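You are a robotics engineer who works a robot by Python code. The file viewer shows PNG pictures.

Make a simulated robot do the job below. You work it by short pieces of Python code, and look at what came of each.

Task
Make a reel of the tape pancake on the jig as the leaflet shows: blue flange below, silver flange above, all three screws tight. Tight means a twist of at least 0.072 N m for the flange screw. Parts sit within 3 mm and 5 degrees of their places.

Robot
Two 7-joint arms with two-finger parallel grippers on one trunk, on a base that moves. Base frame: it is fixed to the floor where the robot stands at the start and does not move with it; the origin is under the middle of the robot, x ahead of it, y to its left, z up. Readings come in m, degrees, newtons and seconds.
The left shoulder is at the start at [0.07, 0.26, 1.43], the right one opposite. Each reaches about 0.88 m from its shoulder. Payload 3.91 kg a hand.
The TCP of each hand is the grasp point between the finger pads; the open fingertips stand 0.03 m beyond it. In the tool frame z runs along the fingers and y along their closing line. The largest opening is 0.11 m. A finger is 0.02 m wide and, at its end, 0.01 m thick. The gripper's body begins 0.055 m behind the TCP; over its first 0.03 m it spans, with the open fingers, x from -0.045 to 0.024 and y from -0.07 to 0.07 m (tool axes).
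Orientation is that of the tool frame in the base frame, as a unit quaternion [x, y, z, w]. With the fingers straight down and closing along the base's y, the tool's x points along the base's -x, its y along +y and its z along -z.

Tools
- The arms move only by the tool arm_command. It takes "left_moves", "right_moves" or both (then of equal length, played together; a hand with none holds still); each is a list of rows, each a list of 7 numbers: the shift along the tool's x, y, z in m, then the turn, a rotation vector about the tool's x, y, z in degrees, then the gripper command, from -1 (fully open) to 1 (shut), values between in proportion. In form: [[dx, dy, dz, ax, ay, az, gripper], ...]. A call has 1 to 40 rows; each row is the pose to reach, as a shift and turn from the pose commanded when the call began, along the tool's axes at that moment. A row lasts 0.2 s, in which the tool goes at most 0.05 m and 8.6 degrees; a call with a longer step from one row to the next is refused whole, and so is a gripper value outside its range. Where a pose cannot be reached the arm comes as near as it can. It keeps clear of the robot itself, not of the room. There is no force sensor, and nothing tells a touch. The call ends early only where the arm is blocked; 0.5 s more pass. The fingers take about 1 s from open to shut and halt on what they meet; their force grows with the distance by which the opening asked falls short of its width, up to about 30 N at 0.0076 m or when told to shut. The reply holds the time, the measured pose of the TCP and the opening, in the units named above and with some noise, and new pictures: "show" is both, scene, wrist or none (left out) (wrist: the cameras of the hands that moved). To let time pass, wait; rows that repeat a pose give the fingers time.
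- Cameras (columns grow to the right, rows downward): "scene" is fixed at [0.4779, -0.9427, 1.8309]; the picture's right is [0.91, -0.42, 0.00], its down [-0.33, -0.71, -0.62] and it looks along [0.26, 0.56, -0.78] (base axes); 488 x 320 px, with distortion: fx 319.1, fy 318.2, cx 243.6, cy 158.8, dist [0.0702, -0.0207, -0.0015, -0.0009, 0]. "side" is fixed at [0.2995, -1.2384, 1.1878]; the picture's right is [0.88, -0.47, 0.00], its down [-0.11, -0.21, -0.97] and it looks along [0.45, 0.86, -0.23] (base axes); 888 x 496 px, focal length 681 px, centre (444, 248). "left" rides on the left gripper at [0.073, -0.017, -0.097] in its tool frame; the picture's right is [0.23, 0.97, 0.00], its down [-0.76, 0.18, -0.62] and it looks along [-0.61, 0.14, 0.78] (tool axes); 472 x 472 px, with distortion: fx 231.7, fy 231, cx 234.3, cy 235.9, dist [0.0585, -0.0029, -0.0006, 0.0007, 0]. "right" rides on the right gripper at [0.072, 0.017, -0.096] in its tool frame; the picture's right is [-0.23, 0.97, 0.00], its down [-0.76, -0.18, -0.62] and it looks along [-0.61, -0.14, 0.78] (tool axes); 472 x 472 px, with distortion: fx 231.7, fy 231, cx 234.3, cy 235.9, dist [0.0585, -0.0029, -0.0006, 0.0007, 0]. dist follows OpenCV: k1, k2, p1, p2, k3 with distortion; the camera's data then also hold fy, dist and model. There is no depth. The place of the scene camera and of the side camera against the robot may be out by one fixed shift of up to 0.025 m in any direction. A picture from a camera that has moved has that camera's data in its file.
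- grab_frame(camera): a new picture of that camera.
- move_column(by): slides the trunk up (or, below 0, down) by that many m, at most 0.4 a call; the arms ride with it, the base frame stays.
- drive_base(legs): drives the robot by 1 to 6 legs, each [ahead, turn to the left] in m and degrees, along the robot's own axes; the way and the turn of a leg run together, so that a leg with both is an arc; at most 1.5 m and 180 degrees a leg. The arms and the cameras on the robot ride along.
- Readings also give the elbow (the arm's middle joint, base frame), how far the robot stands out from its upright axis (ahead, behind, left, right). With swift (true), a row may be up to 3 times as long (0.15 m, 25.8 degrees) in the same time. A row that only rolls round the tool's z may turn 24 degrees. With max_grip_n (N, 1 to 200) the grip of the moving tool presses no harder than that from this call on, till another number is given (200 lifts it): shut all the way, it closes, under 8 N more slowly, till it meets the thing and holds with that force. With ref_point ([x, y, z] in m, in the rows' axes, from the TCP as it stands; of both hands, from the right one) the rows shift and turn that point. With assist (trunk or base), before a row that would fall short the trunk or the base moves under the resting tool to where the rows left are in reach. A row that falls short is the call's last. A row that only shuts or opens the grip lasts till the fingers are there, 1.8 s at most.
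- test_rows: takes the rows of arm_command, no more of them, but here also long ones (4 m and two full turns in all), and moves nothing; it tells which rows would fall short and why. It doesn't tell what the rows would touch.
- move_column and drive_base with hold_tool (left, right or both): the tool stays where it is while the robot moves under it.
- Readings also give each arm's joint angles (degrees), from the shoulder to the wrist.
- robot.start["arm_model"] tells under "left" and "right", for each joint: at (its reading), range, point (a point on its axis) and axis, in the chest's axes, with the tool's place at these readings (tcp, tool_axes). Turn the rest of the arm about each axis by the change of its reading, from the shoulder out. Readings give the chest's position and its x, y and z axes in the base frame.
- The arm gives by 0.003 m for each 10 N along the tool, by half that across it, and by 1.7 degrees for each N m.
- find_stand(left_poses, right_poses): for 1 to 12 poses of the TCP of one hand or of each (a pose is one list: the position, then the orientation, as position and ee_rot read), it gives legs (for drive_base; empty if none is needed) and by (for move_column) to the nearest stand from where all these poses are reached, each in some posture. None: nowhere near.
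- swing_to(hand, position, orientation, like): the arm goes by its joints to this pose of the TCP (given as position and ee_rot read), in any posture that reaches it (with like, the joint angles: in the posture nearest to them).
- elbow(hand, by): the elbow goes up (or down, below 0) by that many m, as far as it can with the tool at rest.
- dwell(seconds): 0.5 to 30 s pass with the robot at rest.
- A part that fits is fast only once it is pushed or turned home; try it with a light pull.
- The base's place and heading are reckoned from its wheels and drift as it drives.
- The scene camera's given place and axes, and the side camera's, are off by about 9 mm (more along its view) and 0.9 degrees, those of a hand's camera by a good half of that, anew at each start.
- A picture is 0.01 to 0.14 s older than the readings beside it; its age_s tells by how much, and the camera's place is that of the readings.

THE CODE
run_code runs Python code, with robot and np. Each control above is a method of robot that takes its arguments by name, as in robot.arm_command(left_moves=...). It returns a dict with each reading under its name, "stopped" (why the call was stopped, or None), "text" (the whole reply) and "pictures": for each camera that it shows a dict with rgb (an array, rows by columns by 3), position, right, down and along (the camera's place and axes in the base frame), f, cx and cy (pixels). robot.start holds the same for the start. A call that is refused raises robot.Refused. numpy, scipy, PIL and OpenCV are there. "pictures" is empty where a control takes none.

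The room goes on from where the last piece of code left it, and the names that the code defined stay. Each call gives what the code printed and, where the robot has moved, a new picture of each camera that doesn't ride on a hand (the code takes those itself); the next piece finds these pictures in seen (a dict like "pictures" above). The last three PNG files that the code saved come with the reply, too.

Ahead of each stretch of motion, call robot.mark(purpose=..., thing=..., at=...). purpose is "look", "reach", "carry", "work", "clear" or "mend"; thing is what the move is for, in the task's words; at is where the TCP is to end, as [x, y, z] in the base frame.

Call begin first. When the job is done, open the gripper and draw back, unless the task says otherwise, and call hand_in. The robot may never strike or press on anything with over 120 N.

Request:
begin()

```text
The code runs in /workdir/runs/start0.
t: 0.0
left_position: [0.6076, 0.0577, 1.0789]
left_ee_rot: [0.0, 1.0, 0.0, 0.0]
left_opening: 0.1099
left_joint angles: [40.5, -14.0, -14.7, 71.6, -1.7, -114.1, 21.7]
left_elbow: [0.3304, 0.1627, 1.1719]
right_position: [0.5053, -0.318, 1.178]
right_ee_rot: [0.0, 1.0, 0.0, 0.001]
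right_opening: 0.11
right_joint angles: [100.2, 43.7, -103.6, 105.9, -81.7, 5.3, 151.7]
right_elbow: [0.3595, -0.4983, 1.4761]
trunk travel left (down, up): [-0.94, 0.0]
robot x, y, heading: [-0.0003, -0.0017, -0.1]
stands out: [0.657, 0.284, 0.329, 0.574]
chest position: [0.0007, -0.0008, 1.4295]
chest axes: [[1.0, 0.0, -0.0002], [0.0, 1.0, 0.0002], [0.0002, -0.0002, 1.0]]
at 0 s; pictures: scene, side
```

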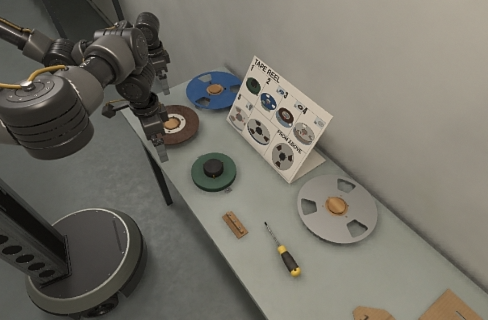

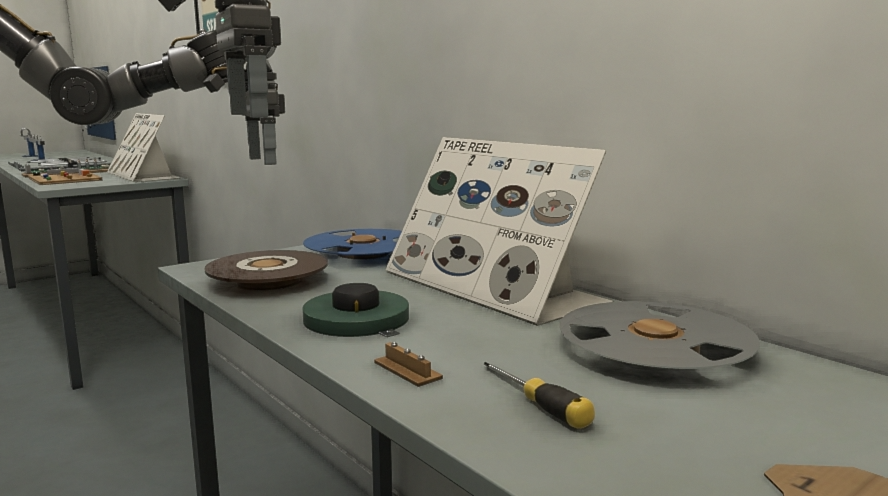

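```python
import numpy as np, cv2, json
from PIL import Image
print(robot.start.keys())
print(robot.start['text'])
print(robot.start['arm_model'])
P={}
for c in ['scene','side','left','right']:
    r=robot.grab_frame(camera=c)
    p=r['pictures'][c]; P[c]=p
    print(c,{k:(v if k!='rgb' else v.shape) for k,v in p.items()})
Image.fromarray(P['left']['rgb']).resize((944,944),Image.LANCZOS).save('l.png')
Image.fromarray(P['right']['rgb']).resize((944,944),Image.LANCZOS).save('r.png')
Image.fromarray(P['side']['rgb'][120:340,370:630]).resize((1300,1100),Image.LANCZOS).save('s.png')
```

```text
dict_keys(['stopped', 'text', 't', 'left_position', 'left_ee_rot', 'left_opening', 'left_joint angles', 'left_elbow', 'right_position', 'right_ee_rot', 'right_opening', 'right_joint angles', 'right_elbow', 'trunk travel left (down, up)', 'robot x, y, heading', 'stands out', 'chest position', 'chest axes', 'pictures', 'arm_model'])
t: 0.0
left_position: [0.6076, 0.0577, 1.0789]
left_ee_rot: [0.0, 1.0, 0.0, 0.0]
left_opening: 0.1099
left_joint angles: [40.5, -14.0, -14.7, 71.6, -1.7, -114.1, 21.7]
left_elbow: [0.3304, 0.1627, 1.1719]
right_position: [0.5053, -0.318, 1.178]
right_ee_rot: [0.0, 1.0, 0.0, 0.001]
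right_opening: 0.11
right_joint angles: [100.2, 43.7, -103.6, 105.9, -81.7, 5.3, 151.7]
right_elbow: [0.3595, -0.4983, 1.4761]
trunk travel left (down, up): [-0.94, 0.0]
robot x, y, heading: [-0.0003, -0.0017, -0.1]
stands out: [0.657, 0.284, 0.329, 0.574]
chest position: [0.0007, -0.0008, 1.4295]
chest axes: [[1.0, 0.0, -0.0002], [0.0, 1.0, 0.0002], [0.0002, -0.0002, 1.0]]
{'left': {'at': [40.53, -13.98, -14.71, 71.62, -1.69, -114.08, 21.71], 'range': [[-66.0, 170.0], [-23.0, 147.0], [-147.0, 147.0], [2.0, 144.0], [-84.0, 84.0], [-115.0, 115.0], [-172.0, 172.0]], 'point': [[0.0697, 0.188, 0.0001], [0.0697, 0.2604, 0.0], [0.1413, 0.2329, -0.0837], [0.3299, 0.1613, -0.2581], [0.5409, 0.0846, -0.1916], [0.6067, 0.0585, -0.1599], [0.6067, 0.0584, -0.2149]], 'axis': [[0.0, -1.0, 0.0002], [0.76, 0.0001, 0.6499], [-0.6307, 0.2418, 0.7374], [-0.3449, -0.9385, 0.0127], [-0.3792, 0.1517, 0.9128], [-0.3701, -0.929, 0.0007], [-0.0002, 0.0008, 1.0]], 'slides': [False, False, False, False, False, False, False], 'tcp': [0.6067, 0.0583, -0.3499], 'tool_axes': [[-1.0, 0.0002, -0.0002], [0.0002, 1.0, -0.0008], [0.0002, -0.0008, -1.0]]}, 'right': {'at': [100.24, 43.74, -103.63, 105.88, -81.73, 5.33, 151.68], 'range': [[-66.0, 170.0], [-23.0, 147.0], [-147.0, 147.0], [2.0, 144.0], [-84.0, 84.0], [-115.0, 115.0], [-172.0, 172.0]], 'point': [[0.0697, -0.1875, 0.0001], [0.0697, -0.2599, 0.0001], [0.1504, -0.3384, 0.0147], [0.3606, -0.4997, 0.0453], [0.4995, -0.3138, 0.0149], [0.5059, -0.3172, -0.0623], [0.5059, -0.3172, -0.1173]], 'axis': [[0.0, -1.0, 0.0002], [0.1779, -0.0002, -0.984], [0.711, -0.6913, 0.1287], [-0.0126, 0.1704, 0.9853], [0.8763, -0.4728, 0.093], [0.4749, 0.8801, -0.0002], [0.0, -0.0003, -1.0]], 'slides': [False, False, False, False, False, False, False], 'tcp': [0.5059, -0.3172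, -0.2523], 'tool_axes': [[-1.0, 0.0006, 0.0], [0.0006, 1.0, -0.0003], [0.0, -0.0003, -1.0]]}}
scene {'position': array([ 0.4779, -0.9427,  1.8309]), 'right': array([ 0.9066, -0.4221,  0.    ]), 'down': array([-0.3306, -0.7101, -0.6217]), 'along': array([ 0.2624,  0.5636, -0.7833]), 'f': 319.1, 'cx': 243.6, 'cy': 158.8, 'fy': 318.2, 'dist': array([ 0.0702, -0.0207, -0.0015, -0.0009,  0.    ]), 'model': 'radial', 'age_s': 0.096, 'rgb': (320, 488, 3)}
side {'position': array([ 0.2995, -1.2384,  1.1878]), 'right': array([ 0.8841, -0.4673,  0.    ]), 'down': array([-0.1085, -0.2052, -0.9727]), 'along': array([ 0.4546,  0.86  , -0.2321]), 'f': 681.4, 'cx': 444.0, 'cy': 248.0, 'age_s': 0.084, 'rgb': (496, 888, 3)}
left {'position': array([0.5349, 0.0413, 1.176 ]), 'right': array([-2.273e-01,  9.739e-01, -2.000e-04]), 'down': array([0.7613, 0.1778, 0.6237]), 'along': array([ 0.6074,  0.1415, -0.7817]), 'f': 231.7, 'cx': 234.3, 'cy': 235.9, 'fy': 231.0, 'dist': array([ 0.0585, -0.0029, -0.0006,  0.0007,  0.    ]), 'model': 'radial', 'age_s': 0.107, 'rgb': (472, 472, 3)}
right {'position': array([ 0.4354, -0.3007,  1.2748]), 'right': array([0.2278, 0.9737, 0.    ]), 'down': array([ 0.7614, -0.1781,  0.6233]), 'along': array([ 0.607, -0.142, -0.782]), 'f': 231.7, 'cx': 234.3, 'cy': 235.9, 'fy': 231.0, 'dist': array([ 0.0585, -0.0029, -0.0006,  0.0007,  0.    ]), 'model': 'radial', 'age_s': 0.084, 'rgb': (472, 472, 3)}
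at 0 s; pictures: l.png, r.png, s.png
```

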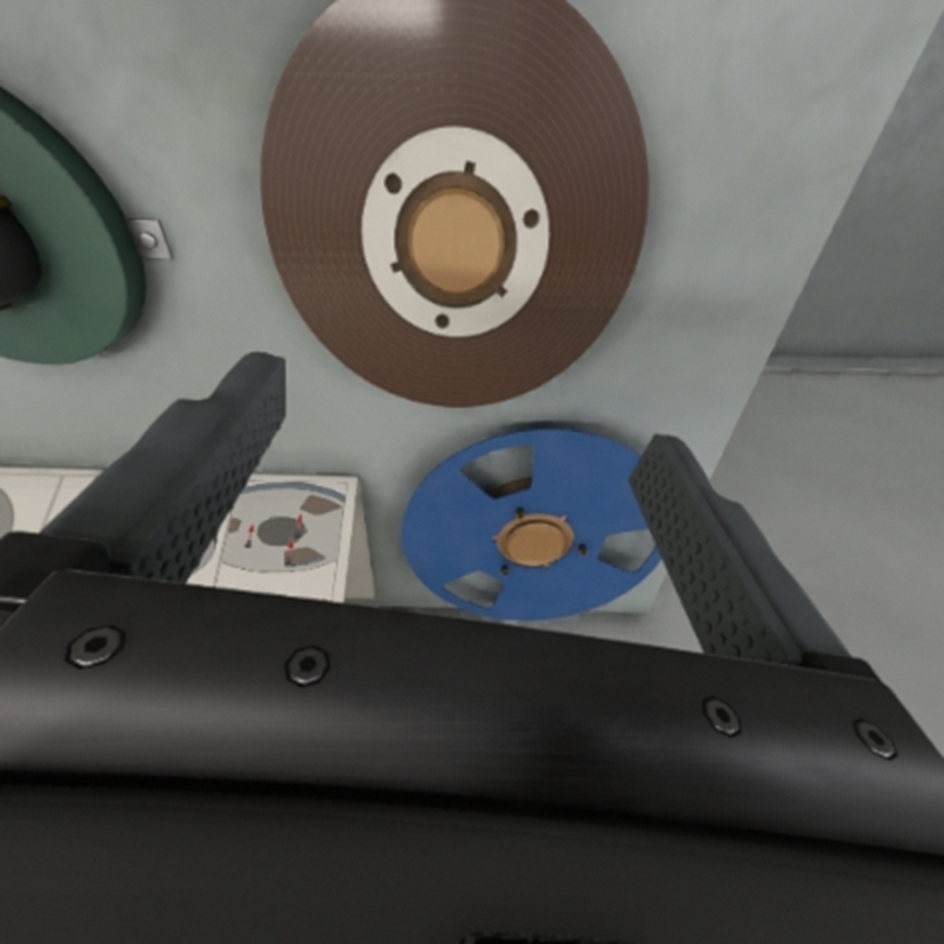

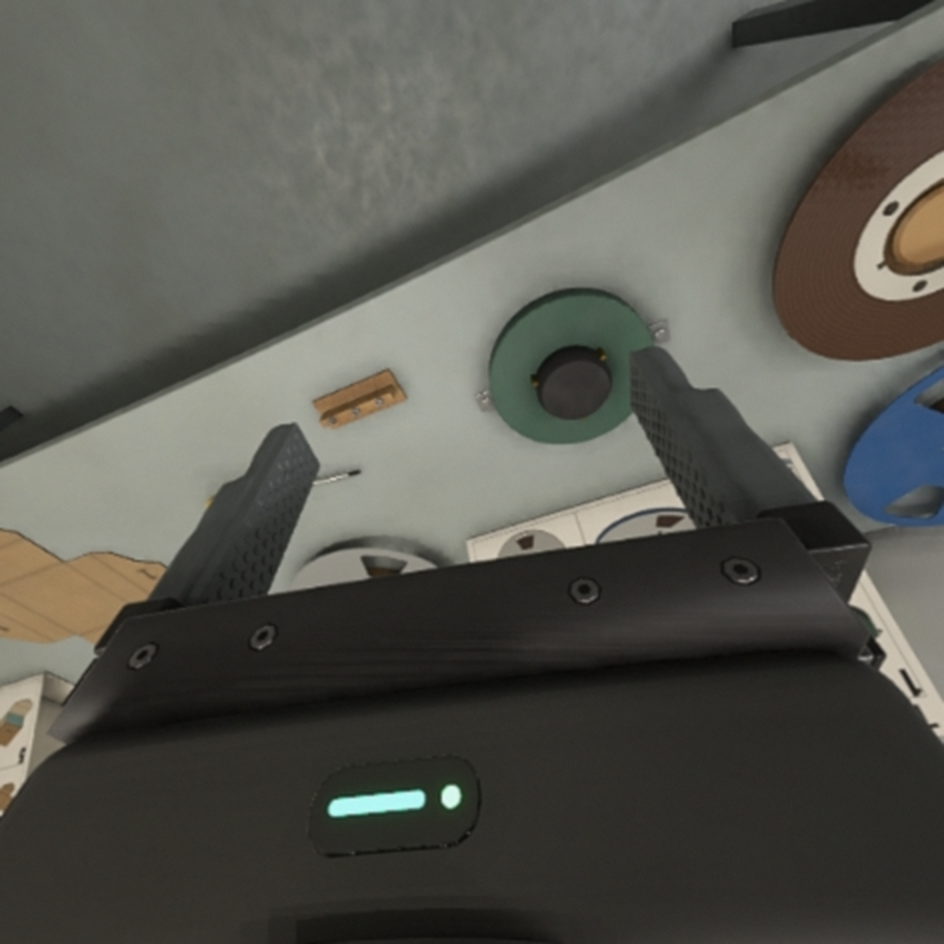

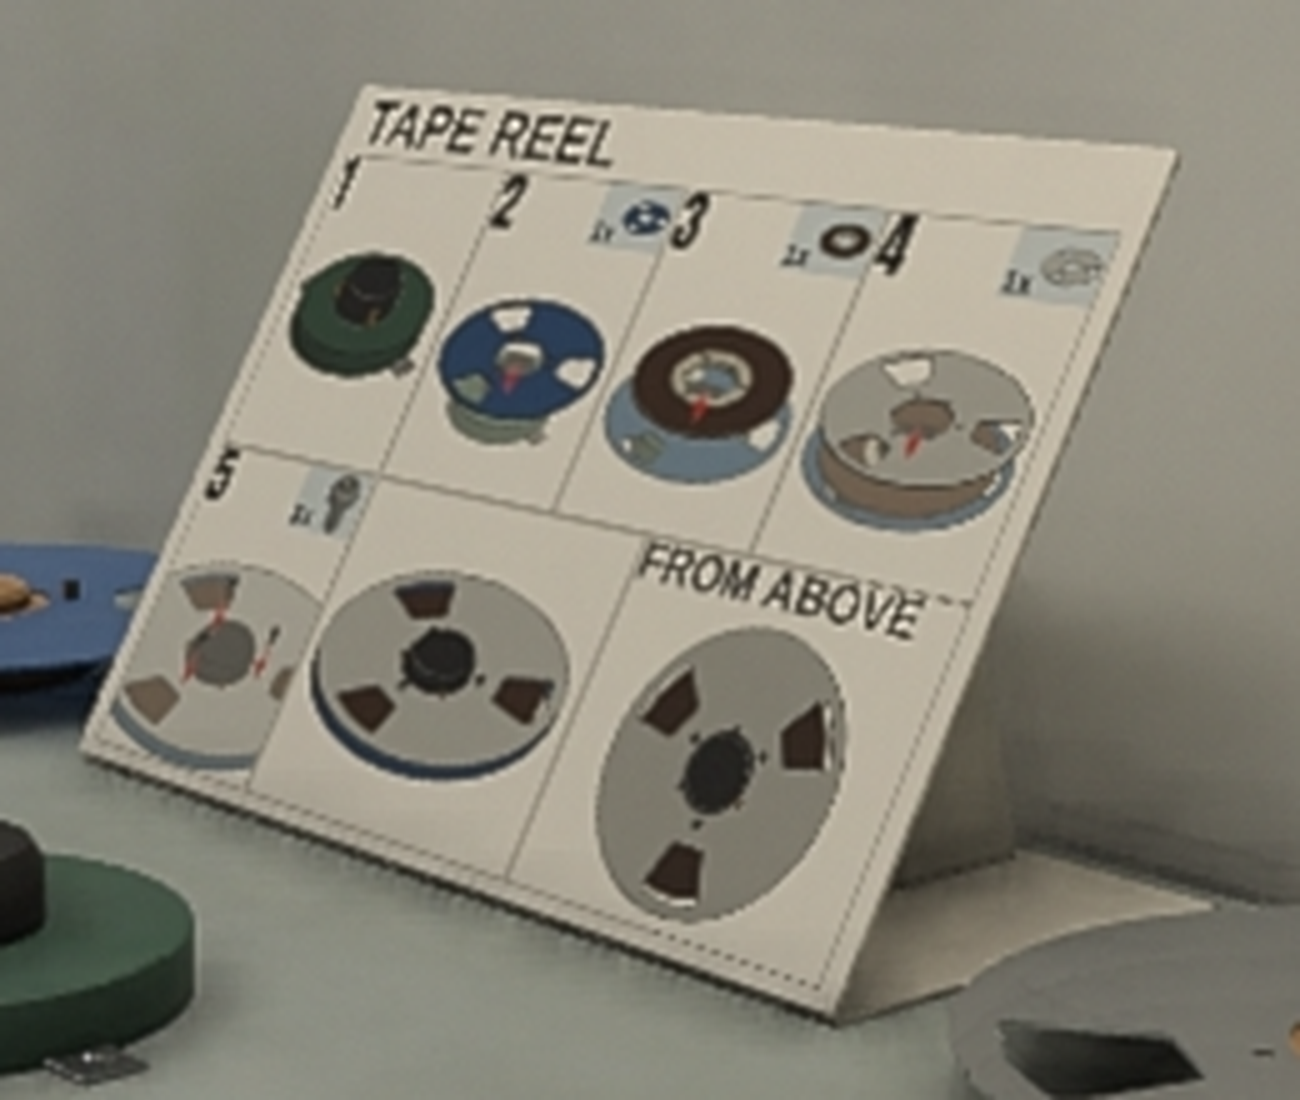

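```python
from scipy.spatial.transform import Rotation as Rot
from scipy.optimize import least_squares
def avg(c,n=8):
    ps=[robot.grab_frame(camera=c)['pictures'][c] for i in range(n)]
    p=dict(ps[0]); p['rgb']=np.mean([q['rgb'].astype(float) for q in ps],0)
    for k in ['position','right','down','along']:
        p[k]=np.mean([q[k] for q in ps],0)
    return p
def u8(a): return np.clip(a,0,255).astype(np.uint8)
def crop(p,x0,y0,x1,y1,s,name=None,gain=1.0,grid=True,gamma=1.0):
    im=p['rgb'] if isinstance(p,dict) else p
    im=np.asarray(im,float)
    # output pixel (i,j) <-> source x0+(j+0.5)/s-0.5
    a=im[y0:y1,x0:x1]
    a=cv2.resize(a,None,fx=s,fy=s,interpolation=cv2.INTER_CUBIC)
    a=u8(255*(np.clip(a*gain,0,255)/255)**gamma).copy()
    if grid:
        st=10 if s>=5 else 20 if s>=3 else 50
        for x in range((x0//st+1)*st,x1,st):
            X=int((x-x0+0.5)*s); cv2.line(a,(X,0),(X,8),(255,255,0),1); cv2.putText(a,str(x),(X-12,20),0,0.4,(255,255,0),1)
        for y in range((y0//st+1)*st,y1,st):
            Y=int((y-y0+0.5)*s); cv2.line(a,(0,Y),(8,Y),(255,255,0),1); cv2.putText(a,str(y),(10,Y+4),0,0.4,(255,255,0),1)
    if name: Image.fromarray(a).save(name)
    return a
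A0={c:avg(c,10) for c in ['scene','side','left','right']}
crop(A0['side'],190,210,460,350,5,'a.png',gain=1.4)
crop(A0['side'],360,290,780,440,3,'b.png',gain=1.4)
crop(A0['scene'],140,50,400,290,5,'c.png',gain=1.3)
```

```text
at 0 s; pictures: a.png, b.png, c.png
```

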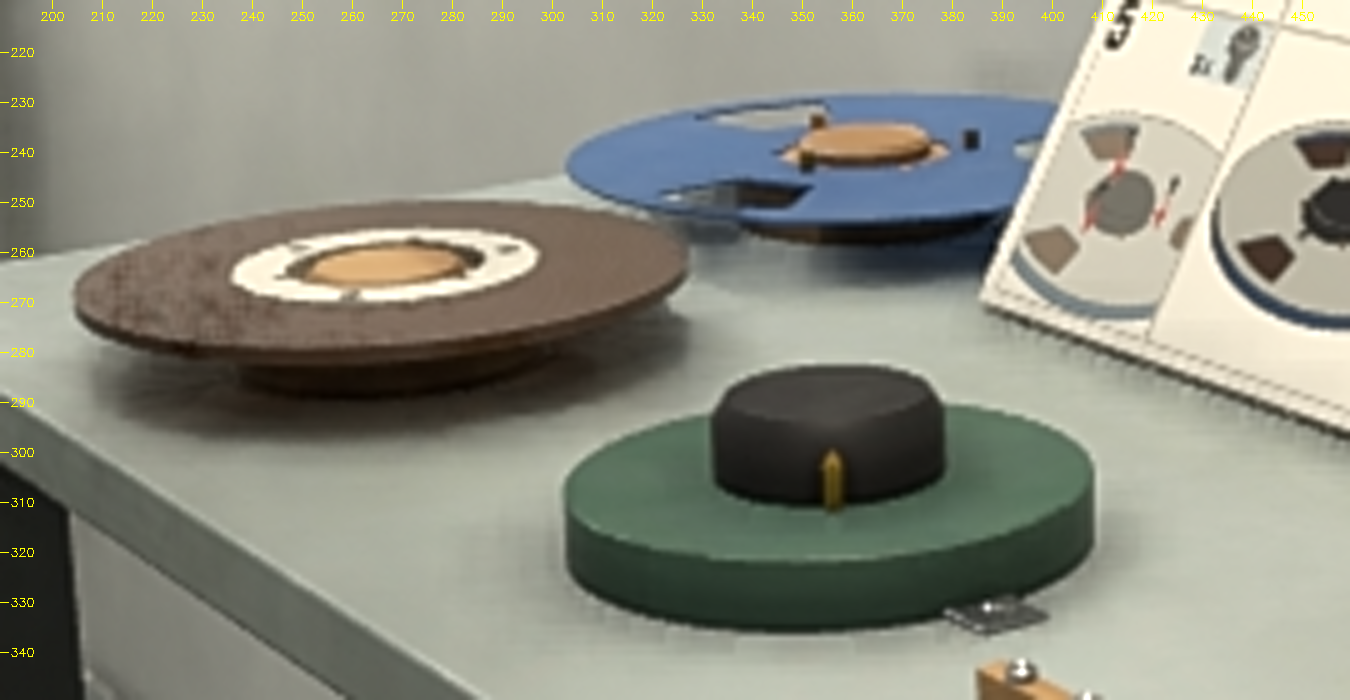

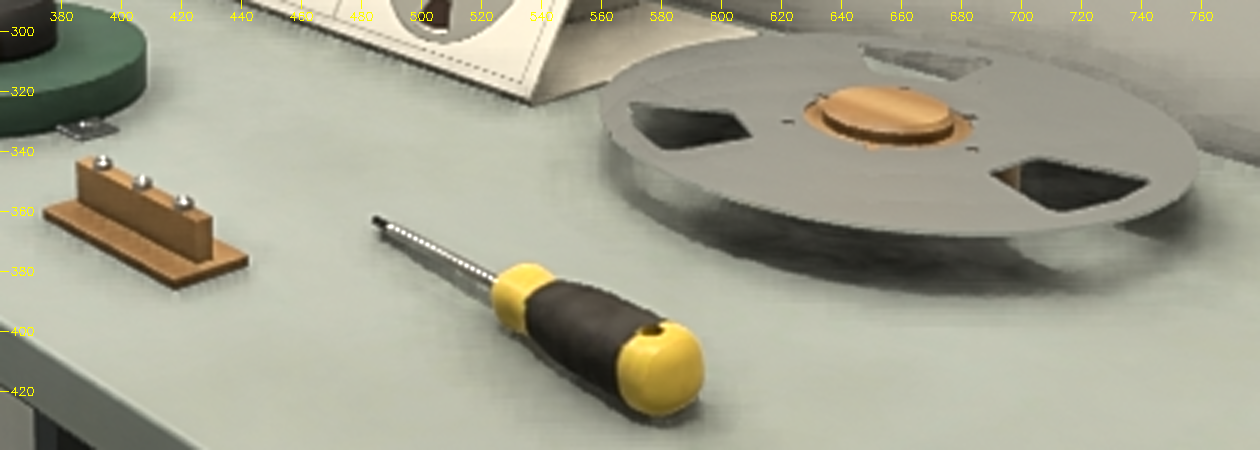

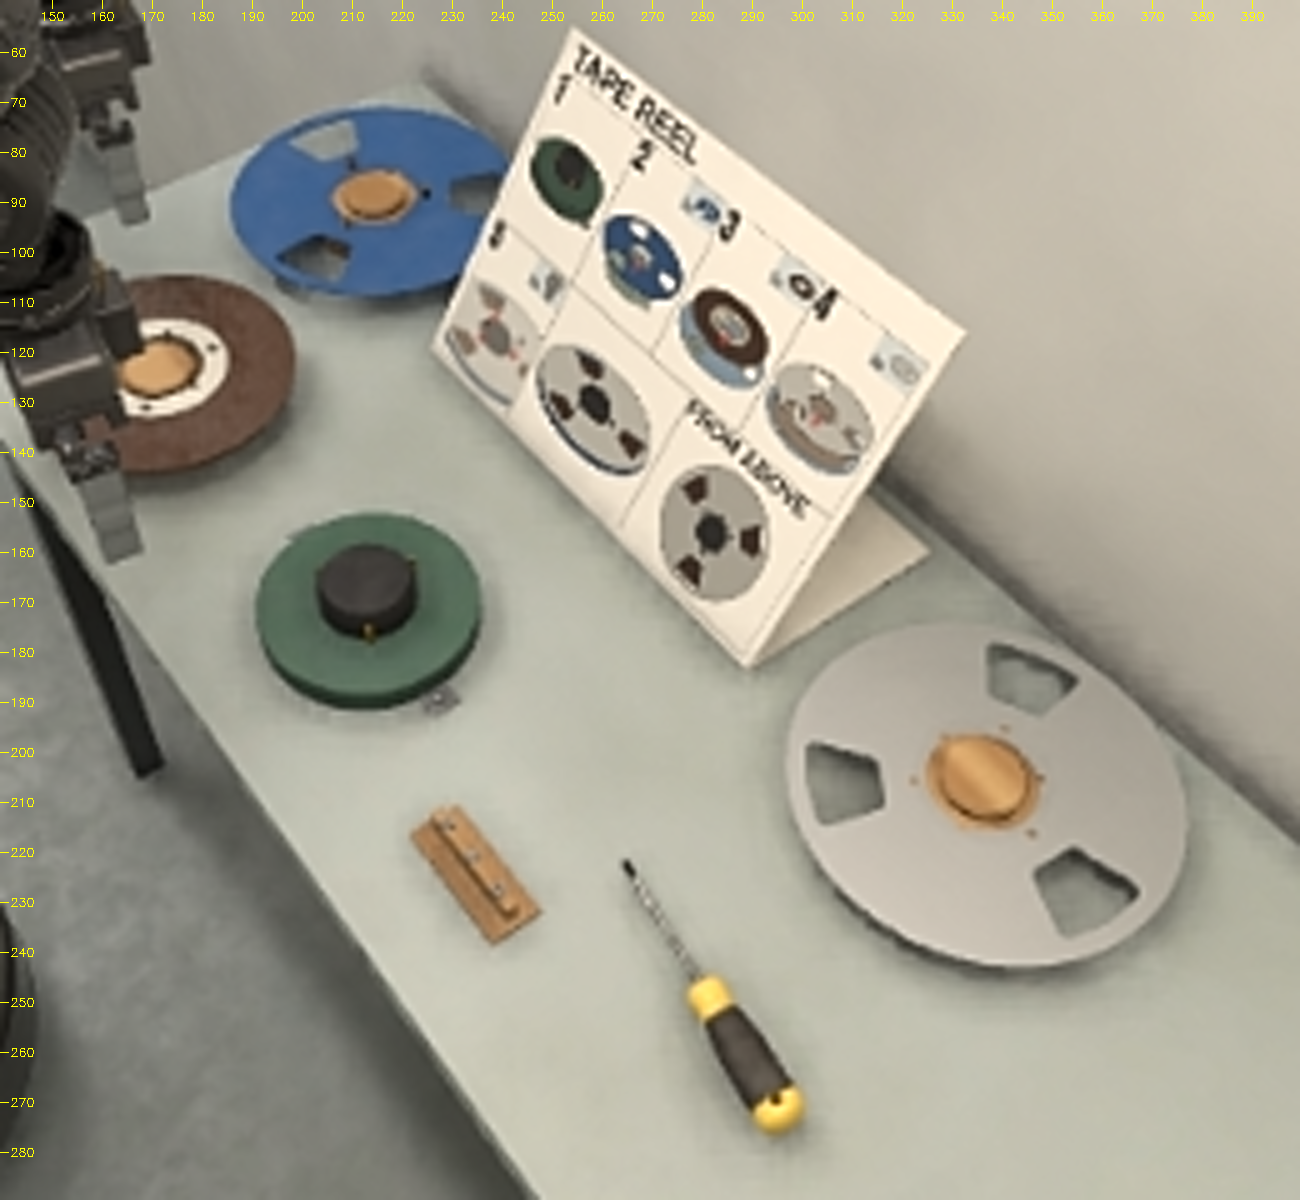

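```python
crop(A0['left'],120,0,340,215,6,'a.png',gain=1.3)
crop(A0['left'],190,195,350,320,8,'b.png',gain=1.3)
crop(A0['right'],140,130,350,260,7,'c.png',gain=1.4)
```

```text
at 0 s; pictures: a.png, b.png, c.png
```

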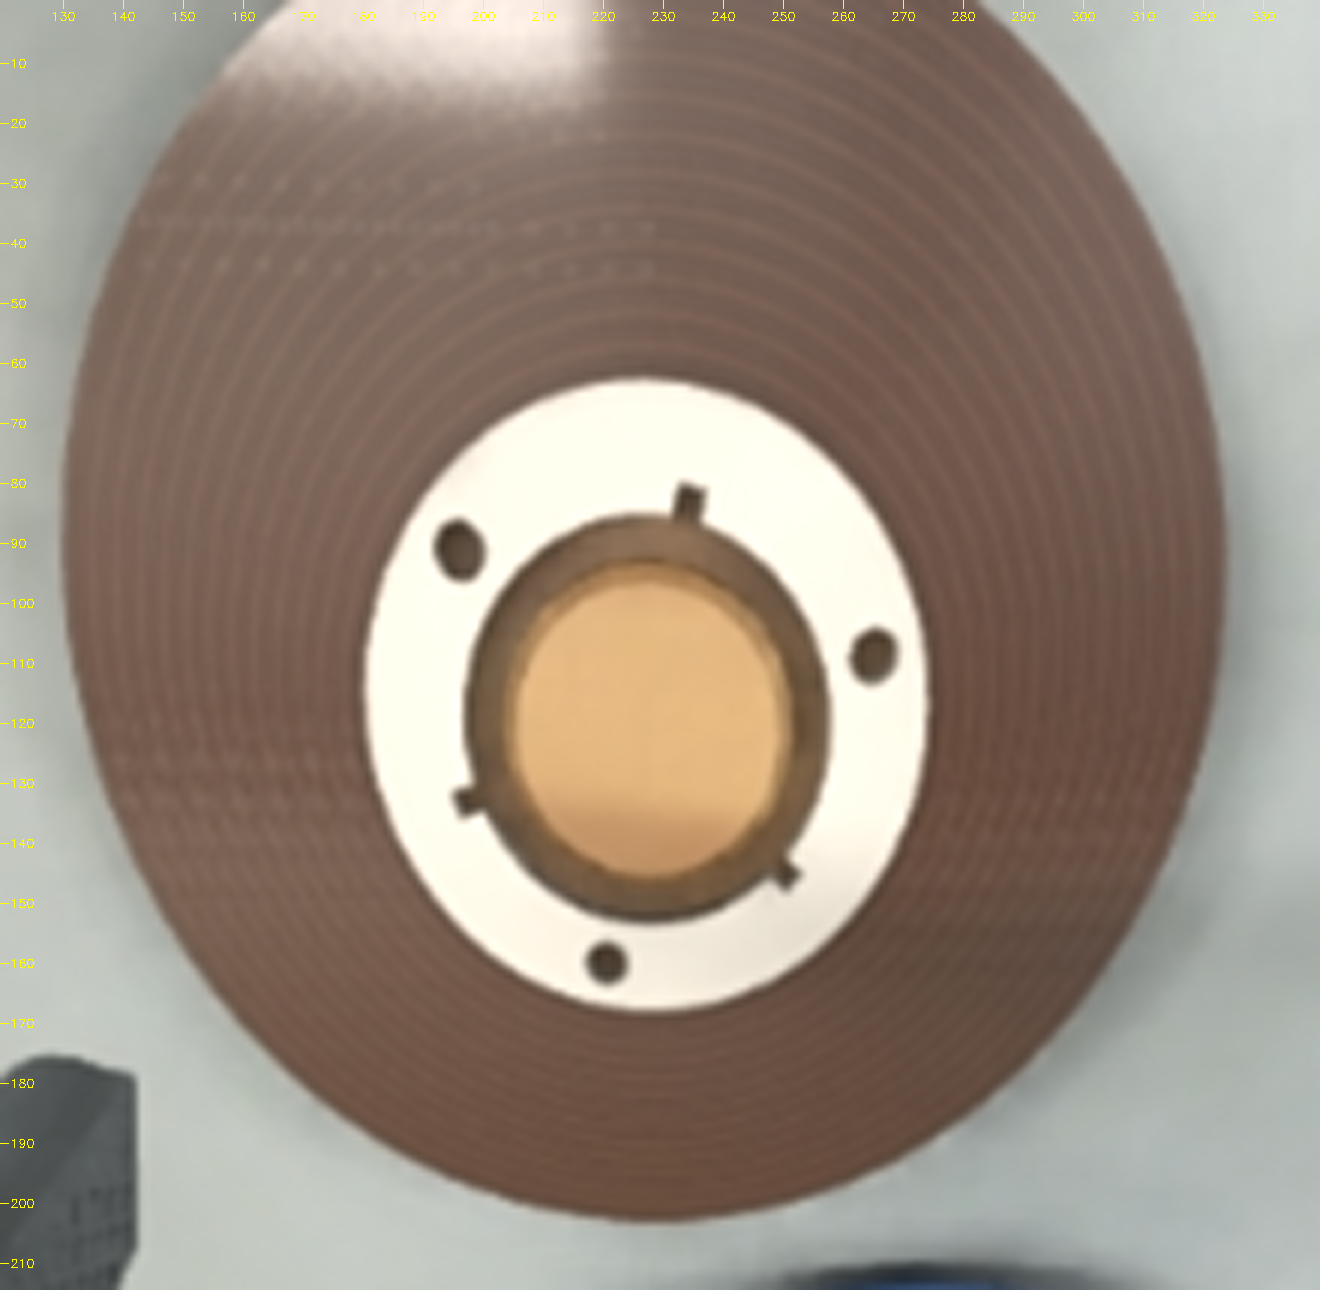

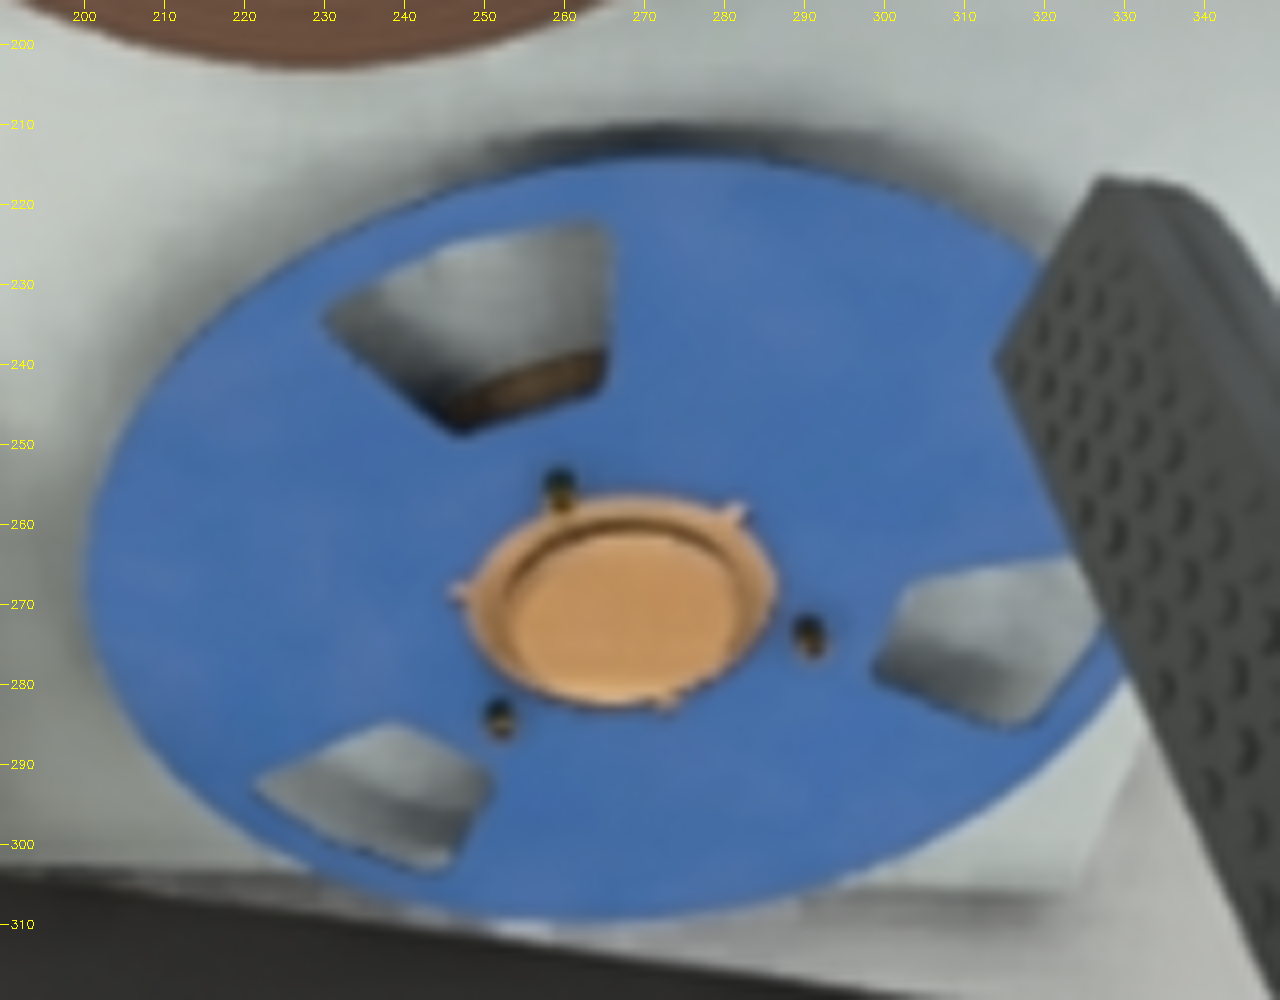

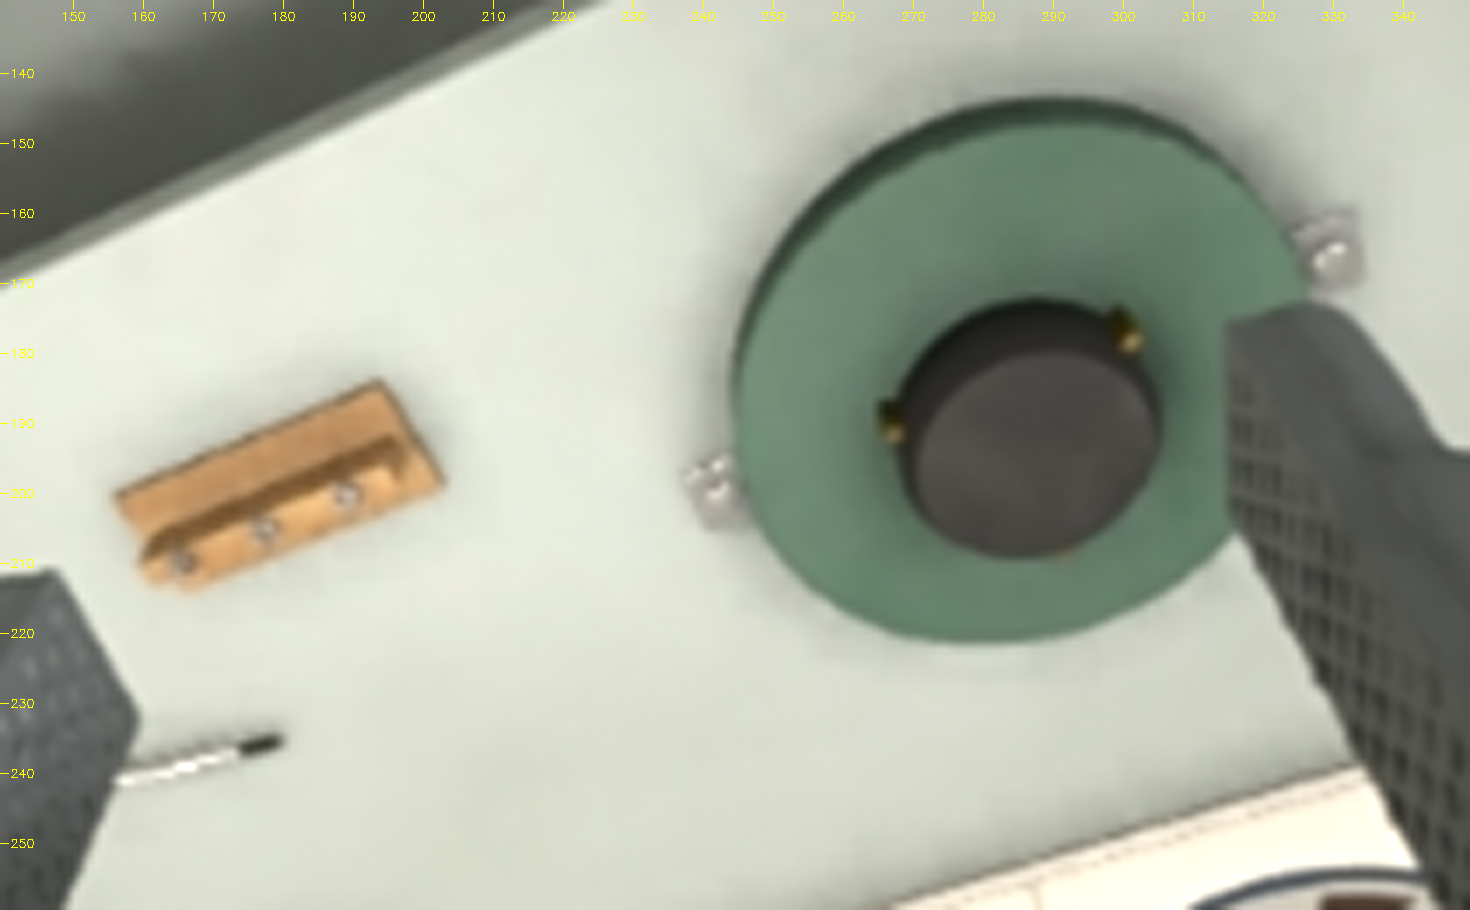

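```python
def camR(p):
    R=np.array([p['right'],p['down'],p['along']],float)
    U,S,Vt=np.linalg.svd(R); return U@Vt
def proj(p,X):
    X=np.atleast_2d(np.asarray(X,float))
    c=(X-p['position'])@camR(p).T
    x=c[:,0]/c[:,2]; y=c[:,1]/c[:,2]
    d=p.get('dist')
    if d is not None:
        k1,k2,p1,p2,k3=d; r2=x*x+y*y; g=1+k1*r2+k2*r2*r2+k3*r2**3
        x,y=x*g+2*p1*x*y+p2*(r2+2*x*x), y*g+p1*(r2+2*y*y)+2*p2*x*y
    return np.stack([p['f']*x+p['cx'],p.get('fy',p['f'])*y+p['cy']],1)
def ray(p,uv):
    uv=np.atleast_2d(np.asarray(uv,float))
    xd=(uv[:,0]-p['cx'])/p['f']; yd=(uv[:,1]-p['cy'])/p.get('fy',p['f'])
    x,y=xd.copy(),yd.copy()
    d=p.get('dist')
    if d is not None:
        k1,k2,p1,p2,k3=d
        for i in range(30):
            r2=x*x+y*y; g=1+k1*r2+k2*r2*r2+k3*r2**3
            x,y=(xd-2*p1*x*y-p2*(r2+2*x*x))/g,(yd-p1*(r2+2*y*y)-2*p2*x*y)/g
    v=np.stack([x,y,np.ones_like(x)],1)@camR(p)
    return v/np.linalg.norm(v,axis=1,keepdims=True)
def onz(p,uv,z):
    v=ray(p,uv); t=(z-p['position'][2])/v[:,2]
    return p['position']+v*t[:,None]
def tri(obs):
    A=np.zeros((3,3));b=np.zeros(3)
    for p,uv in obs:
        v=ray(p,uv)[0]; M=np.eye(3)-np.outer(v,v); A+=M; b+=M@p['position']
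    X=np.linalg.solve(A,b)
    return X,[np.round(proj(p,X)[0]-uv,1) for p,uv in obs]
np.set_printoptions(precision=4,suppress=True,linewidth=160)
S,D,L,Rr=A0['scene'],A0['side'],A0['left'],A0['right']
print('spindle top',tri([(S,(213,164)),(D,(355.5,288)),(Rr,(287,194.5))]))
print('pancake peg',tri([(S,(171,123)),(D,(266.5,262.5)),(L,(227.5,121))]))
print('blue peg',tri([(S,(214,88)),(D,(362.5,237.5)),(L,(267,271))]))
print('silver peg',tri([(S,(336,204.5)),(D,(655,324.5))]))
print('screw1',tri([(S,(229.5,214.5)),(D,(393.7,343.5)),(Rr,(189,200.3))]))
print('screw2',tri([(S,(234.3,221)),(D,(407,350)),(Rr,(177.2,205))]))
print('screw3',tri([(S,(239.2,227.7)),(D,(421,357)),(Rr,(165.5,209.8))]))
print('tip',tri([(S,(264.5,221.5)),(D,(484,362.5)),(Rr,(180,235.3))]))
print('handle end',tri([(S,(295.5,272)),(D,(580,413))]))
print('leaf corner',tri([(S,(289,183)),(D,(537.5,324))]))
print('leaf corner L',tri([(S,(225.5,119)),(D,(386,270)),(L,(179,238.5)),(Rr,(395,221.5))]))
print('leaf top',tri([(S,(254,55)),(D,(443,137))]),tri([(S,(332.5,116)),(D,(606,149.5))]))
print('tab',tri([(S,(227.5,189.5)),(D,(388,331.5)),(Rr,(242,199.5))]))
print('tab2',tri([(L,(74,120)),(Rr,(329.5,165.5))]))
```

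```text
spindle top (array([ 0.6721, -0.2429,  0.876 ]), [array([-1.3,  3.5]), array([ 4.2, -3.6]), array([4.7, 0.5])])
pancake peg (array([0.6011, 0.0535, 0.8592]), [array([-0.5,  1.8]), array([ 4.1, -3.3]), array([ 4.3, -2.5])])
blue peg (array([0.8506, 0.188 , 0.8584]), [array([-0.3,  2.1]), array([ 2.9, -3.6]), array([ 3.2, -0.7])])
silver peg (array([ 1.0096, -0.5576,  0.8513]), [array([-1.2, -0.2]), array([ 2.9, -0.1])])
screw1 (array([ 0.6505, -0.4434,  0.8521]), [array([-1.8,  1.7]), array([ 5. , -2.8]), array([ 1.9, -0.2])])
screw2 (array([ 0.6562, -0.472 ,  0.8514]), [array([-1.7,  1.5]), array([ 4.6, -2.6]), array([ 1.7, -0.1])])
screw3 (array([ 0.6618, -0.5011,  0.851 ]), [array([-1.5,  1.4]), array([ 4.2, -2.5]), array([ 1.6, -0.1])])
tip (array([ 0.7531, -0.5074,  0.8278]), [array([-1.9,  1.9]), array([ 4.1, -2.5]), array([1.9, 0.6])])
handle end (array([ 0.7644, -0.6955,  0.832 ]), [array([-1.8, -0.4]), array([4.9, 0. ])])
leaf corner (array([ 0.9234, -0.3895,  0.8129]), [array([-1. , -0.1]), array([ 2.4, -0. ])])
leaf corner L (array([0.8298, 0.0011, 0.8278]), [array([0.1, 3. ]), array([ 3.9, -3.2]), array([-0. , -2.5]), array([7. , 0.3])])
leaf top (array([0.9891, 0.0639, 1.0803]), [array([-0.8, -0. ]), array([1.5, 0. ])]) (array([ 1.0687, -0.3639,  1.0851]), [array([-1.1, -0.1]), array([ 2.3, -0.2])])
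tab (array([ 0.6879, -0.3364,  0.8287]), [array([-1.6,  2.4]), array([ 4.6, -3.2]), array([2.7, 0.1])])
tab2 (array([ 0.6623, -0.1558,  0.8147]), [array([ 0.4, -2.3]), array([-0.1,  1.6])])
at 0 s; pictures: none, as the robot has not moved
```

```python
def ortho(p,cx,cy,z,half,res,name=None,gain=1.3,grid=0.02,halfy=None):
    # picture: up = +x, left = +y
    hy=halfy or half
    n=int(2*half/res); m=int(2*hy/res)
    xs=cx+half-(np.arange(n)+0.5)*res; ys=cy+hy-(np.arange(m)+0.5)*res
    X,Y=np.meshgrid(xs,ys,indexing='ij')
    W=np.stack([X.ravel(),Y.ravel(),np.full(X.size,z)],1)
    uv=proj(p,W).reshape(n,m,2).astype(np.float32)
    bad=(((W-p['position'])@camR(p)[2])<0.01).reshape(n,m); uv[bad]=-10
    a=cv2.remap(np.asarray(p['rgb'],np.float32),uv[...,0],uv[...,1],cv2.INTER_CUBIC)
    a=u8(a*gain).copy()
    if grid:
        for x in np.arange(np.ceil((cx-half)/grid)*grid,cx+half,grid):
            i=int((cx+half-x)/res); cv2.line(a,(0,i),(8,i),(255,255,0),1); cv2.putText(a,'%.3f'%x,(10,i+4),0,0.35,(255,255,0),1)
        for y in np.arange(np.ceil((cy-hy)/grid)*grid,cy+hy,grid):
            j=int((cy+hy-y)/res); cv2.line(a,(j,0),(j,8),(255,255,0),1); cv2.putText(a,'%.3f'%y,(j-18,20),0,0.35,(255,255,0),1)
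    if name: Image.fromarray(a).save(name)
    return a
crop(A0['side'],150,0,310,175,6,'a.png',gain=1.8,gamma=0.8)
a=ortho(S,0.8,-0.25,0.82,0.42,0.001,'b.png',grid=0.1,halfy=0.65)
a=np.hstack([ortho(L,0.85,0.185,0.853,0.15,0.0004,grid=0.05),ortho(S,1.01,-0.558,0.845,0.15,0.0004,grid=0.05)])
Image.fromarray(a).save('c.png')
```

```text
at 0 s; pictures: a.png, b.png, c.png
```

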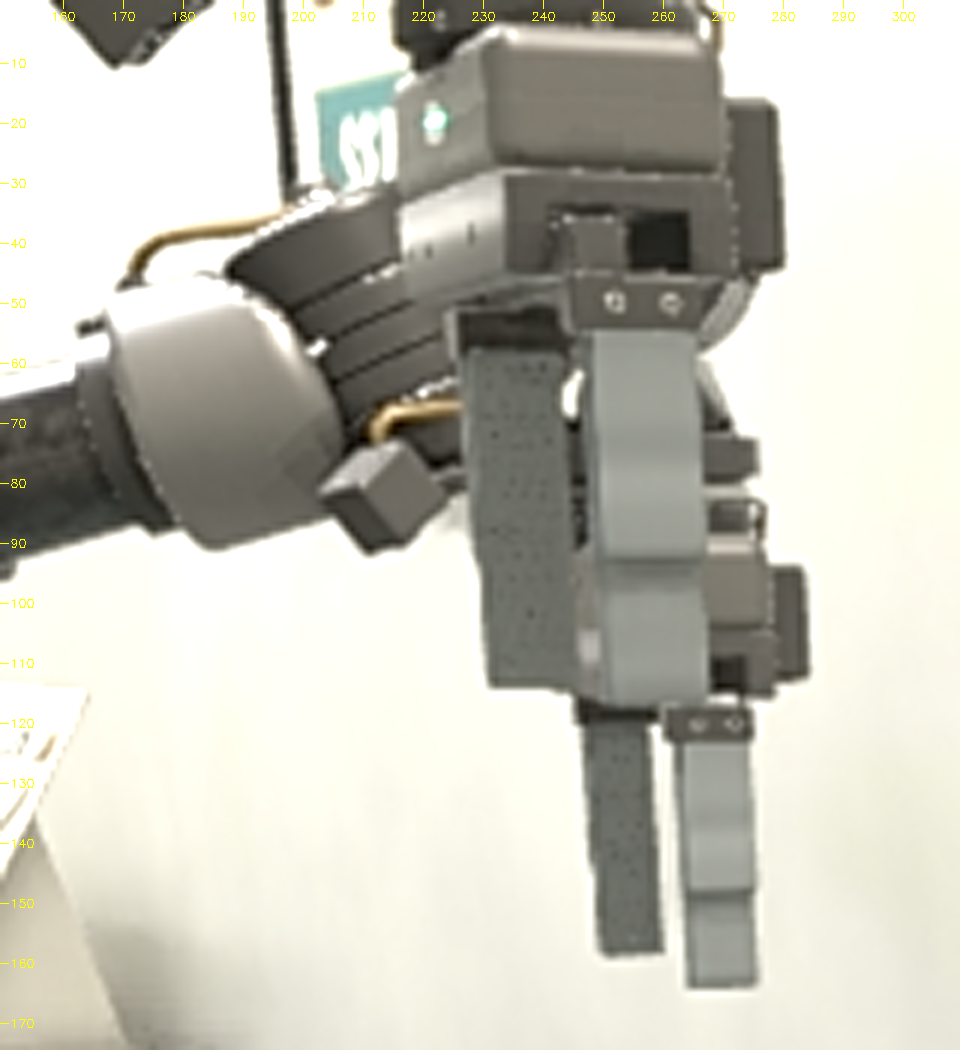

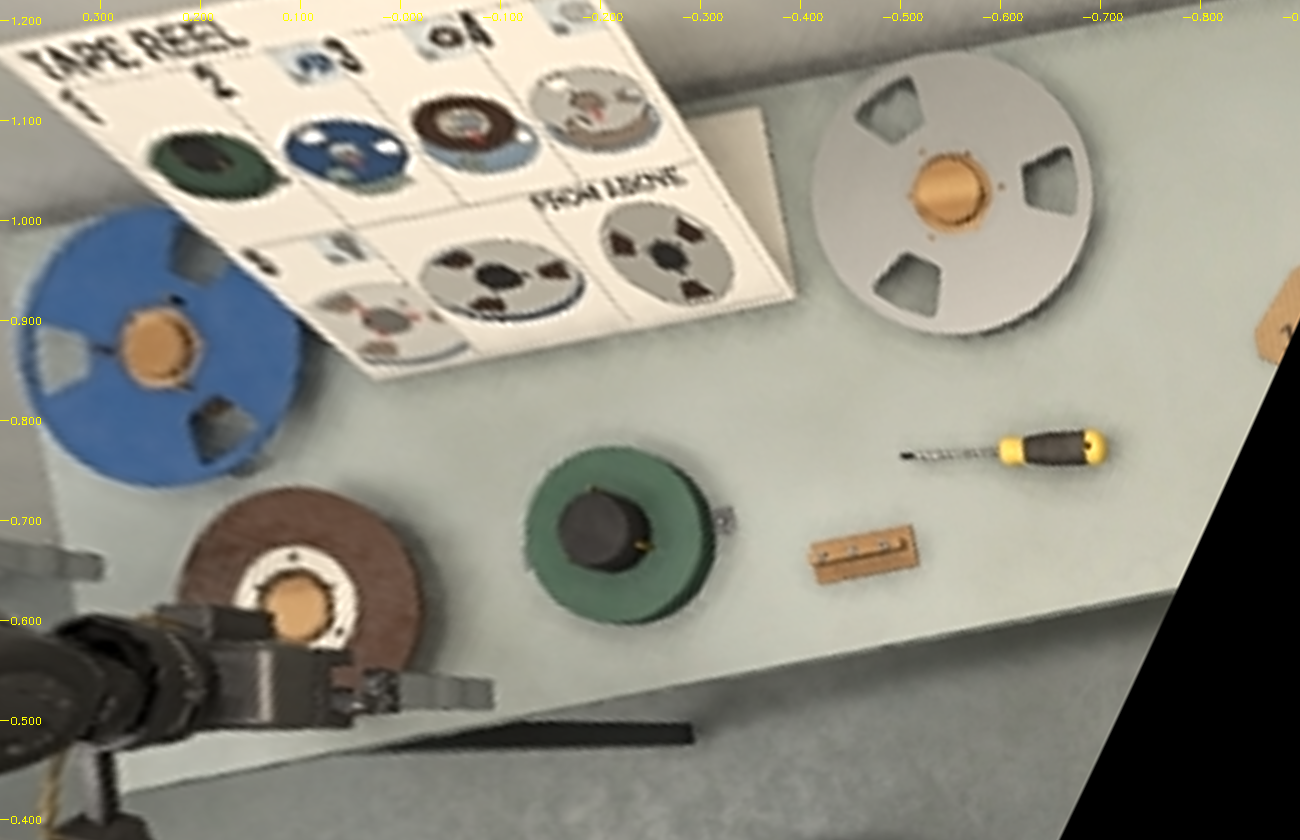

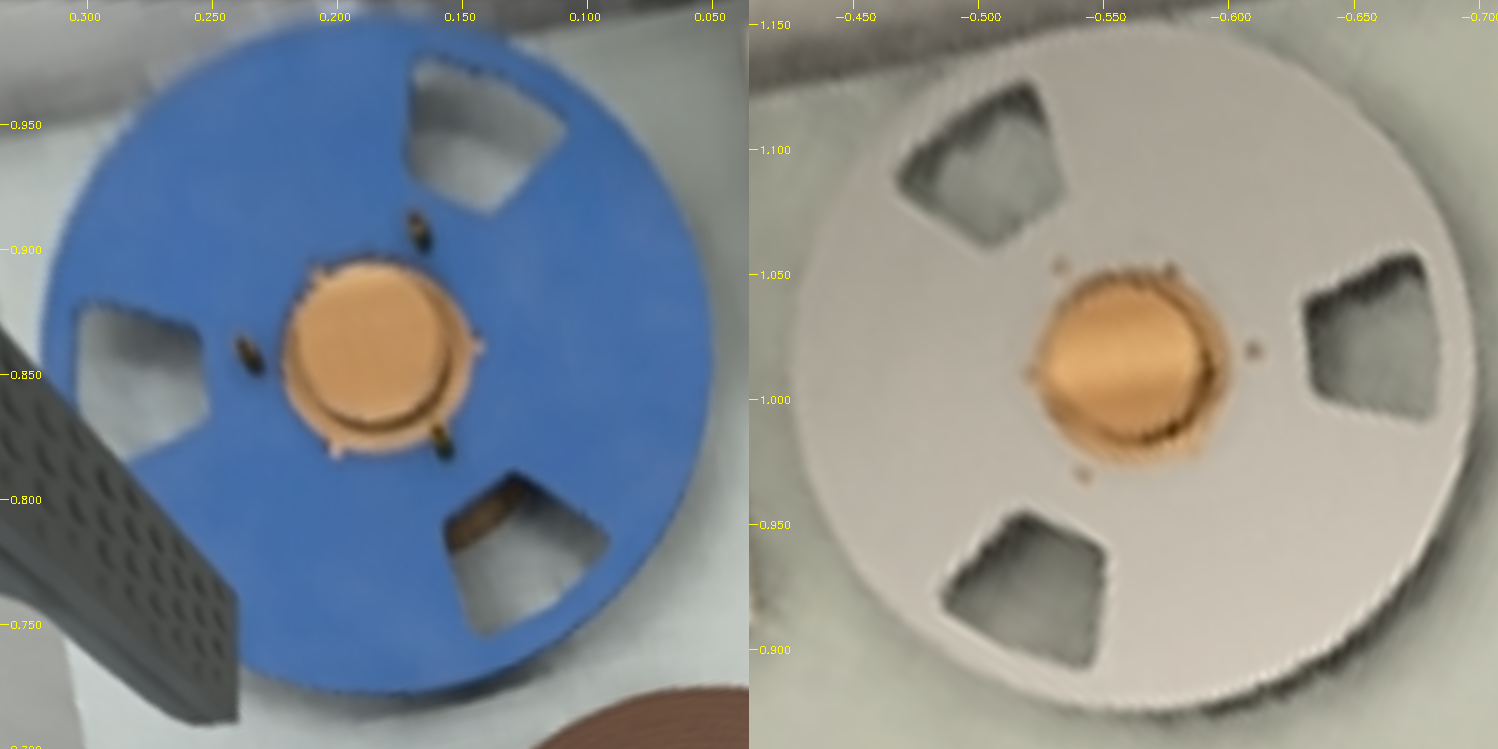

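```python
r=robot.grab_frame(camera='left'); print(r.keys()); print(r['text'])
rs={h:[robot.grab_frame(camera=h) for i in range(20)] for h in ['left','right']}
for h in rs:
    ps=np.array([r['pictures'][h]['position'] for r in rs[h]]); al=np.array([r['pictures'][h]['along'] for r in rs[h]])
    print(h,ps.mean(0),ps.std(0),al.mean(0),al.std(0))
    ims=np.array([r['pictures'][h]['rgb'] for r in rs[h]],float); print('img noise',ims.std(0).mean())
```

```text
dict_keys(['stopped', 'text', 'taken', 'pictures'])
taken
left [0.5349 0.0413 1.176 ] [0. 0. 0.] [ 0.6074  0.1415 -0.7817] [0. 0. 0.]
img noise 3.5179730793100465
right [ 0.4354 -0.3007  1.2748] [0. 0. 0.] [ 0.607 -0.142 -0.782] [0. 0. 0.]
img noise 4.5413506828576
at 0 s; pictures: none, as the robot has not moved
```

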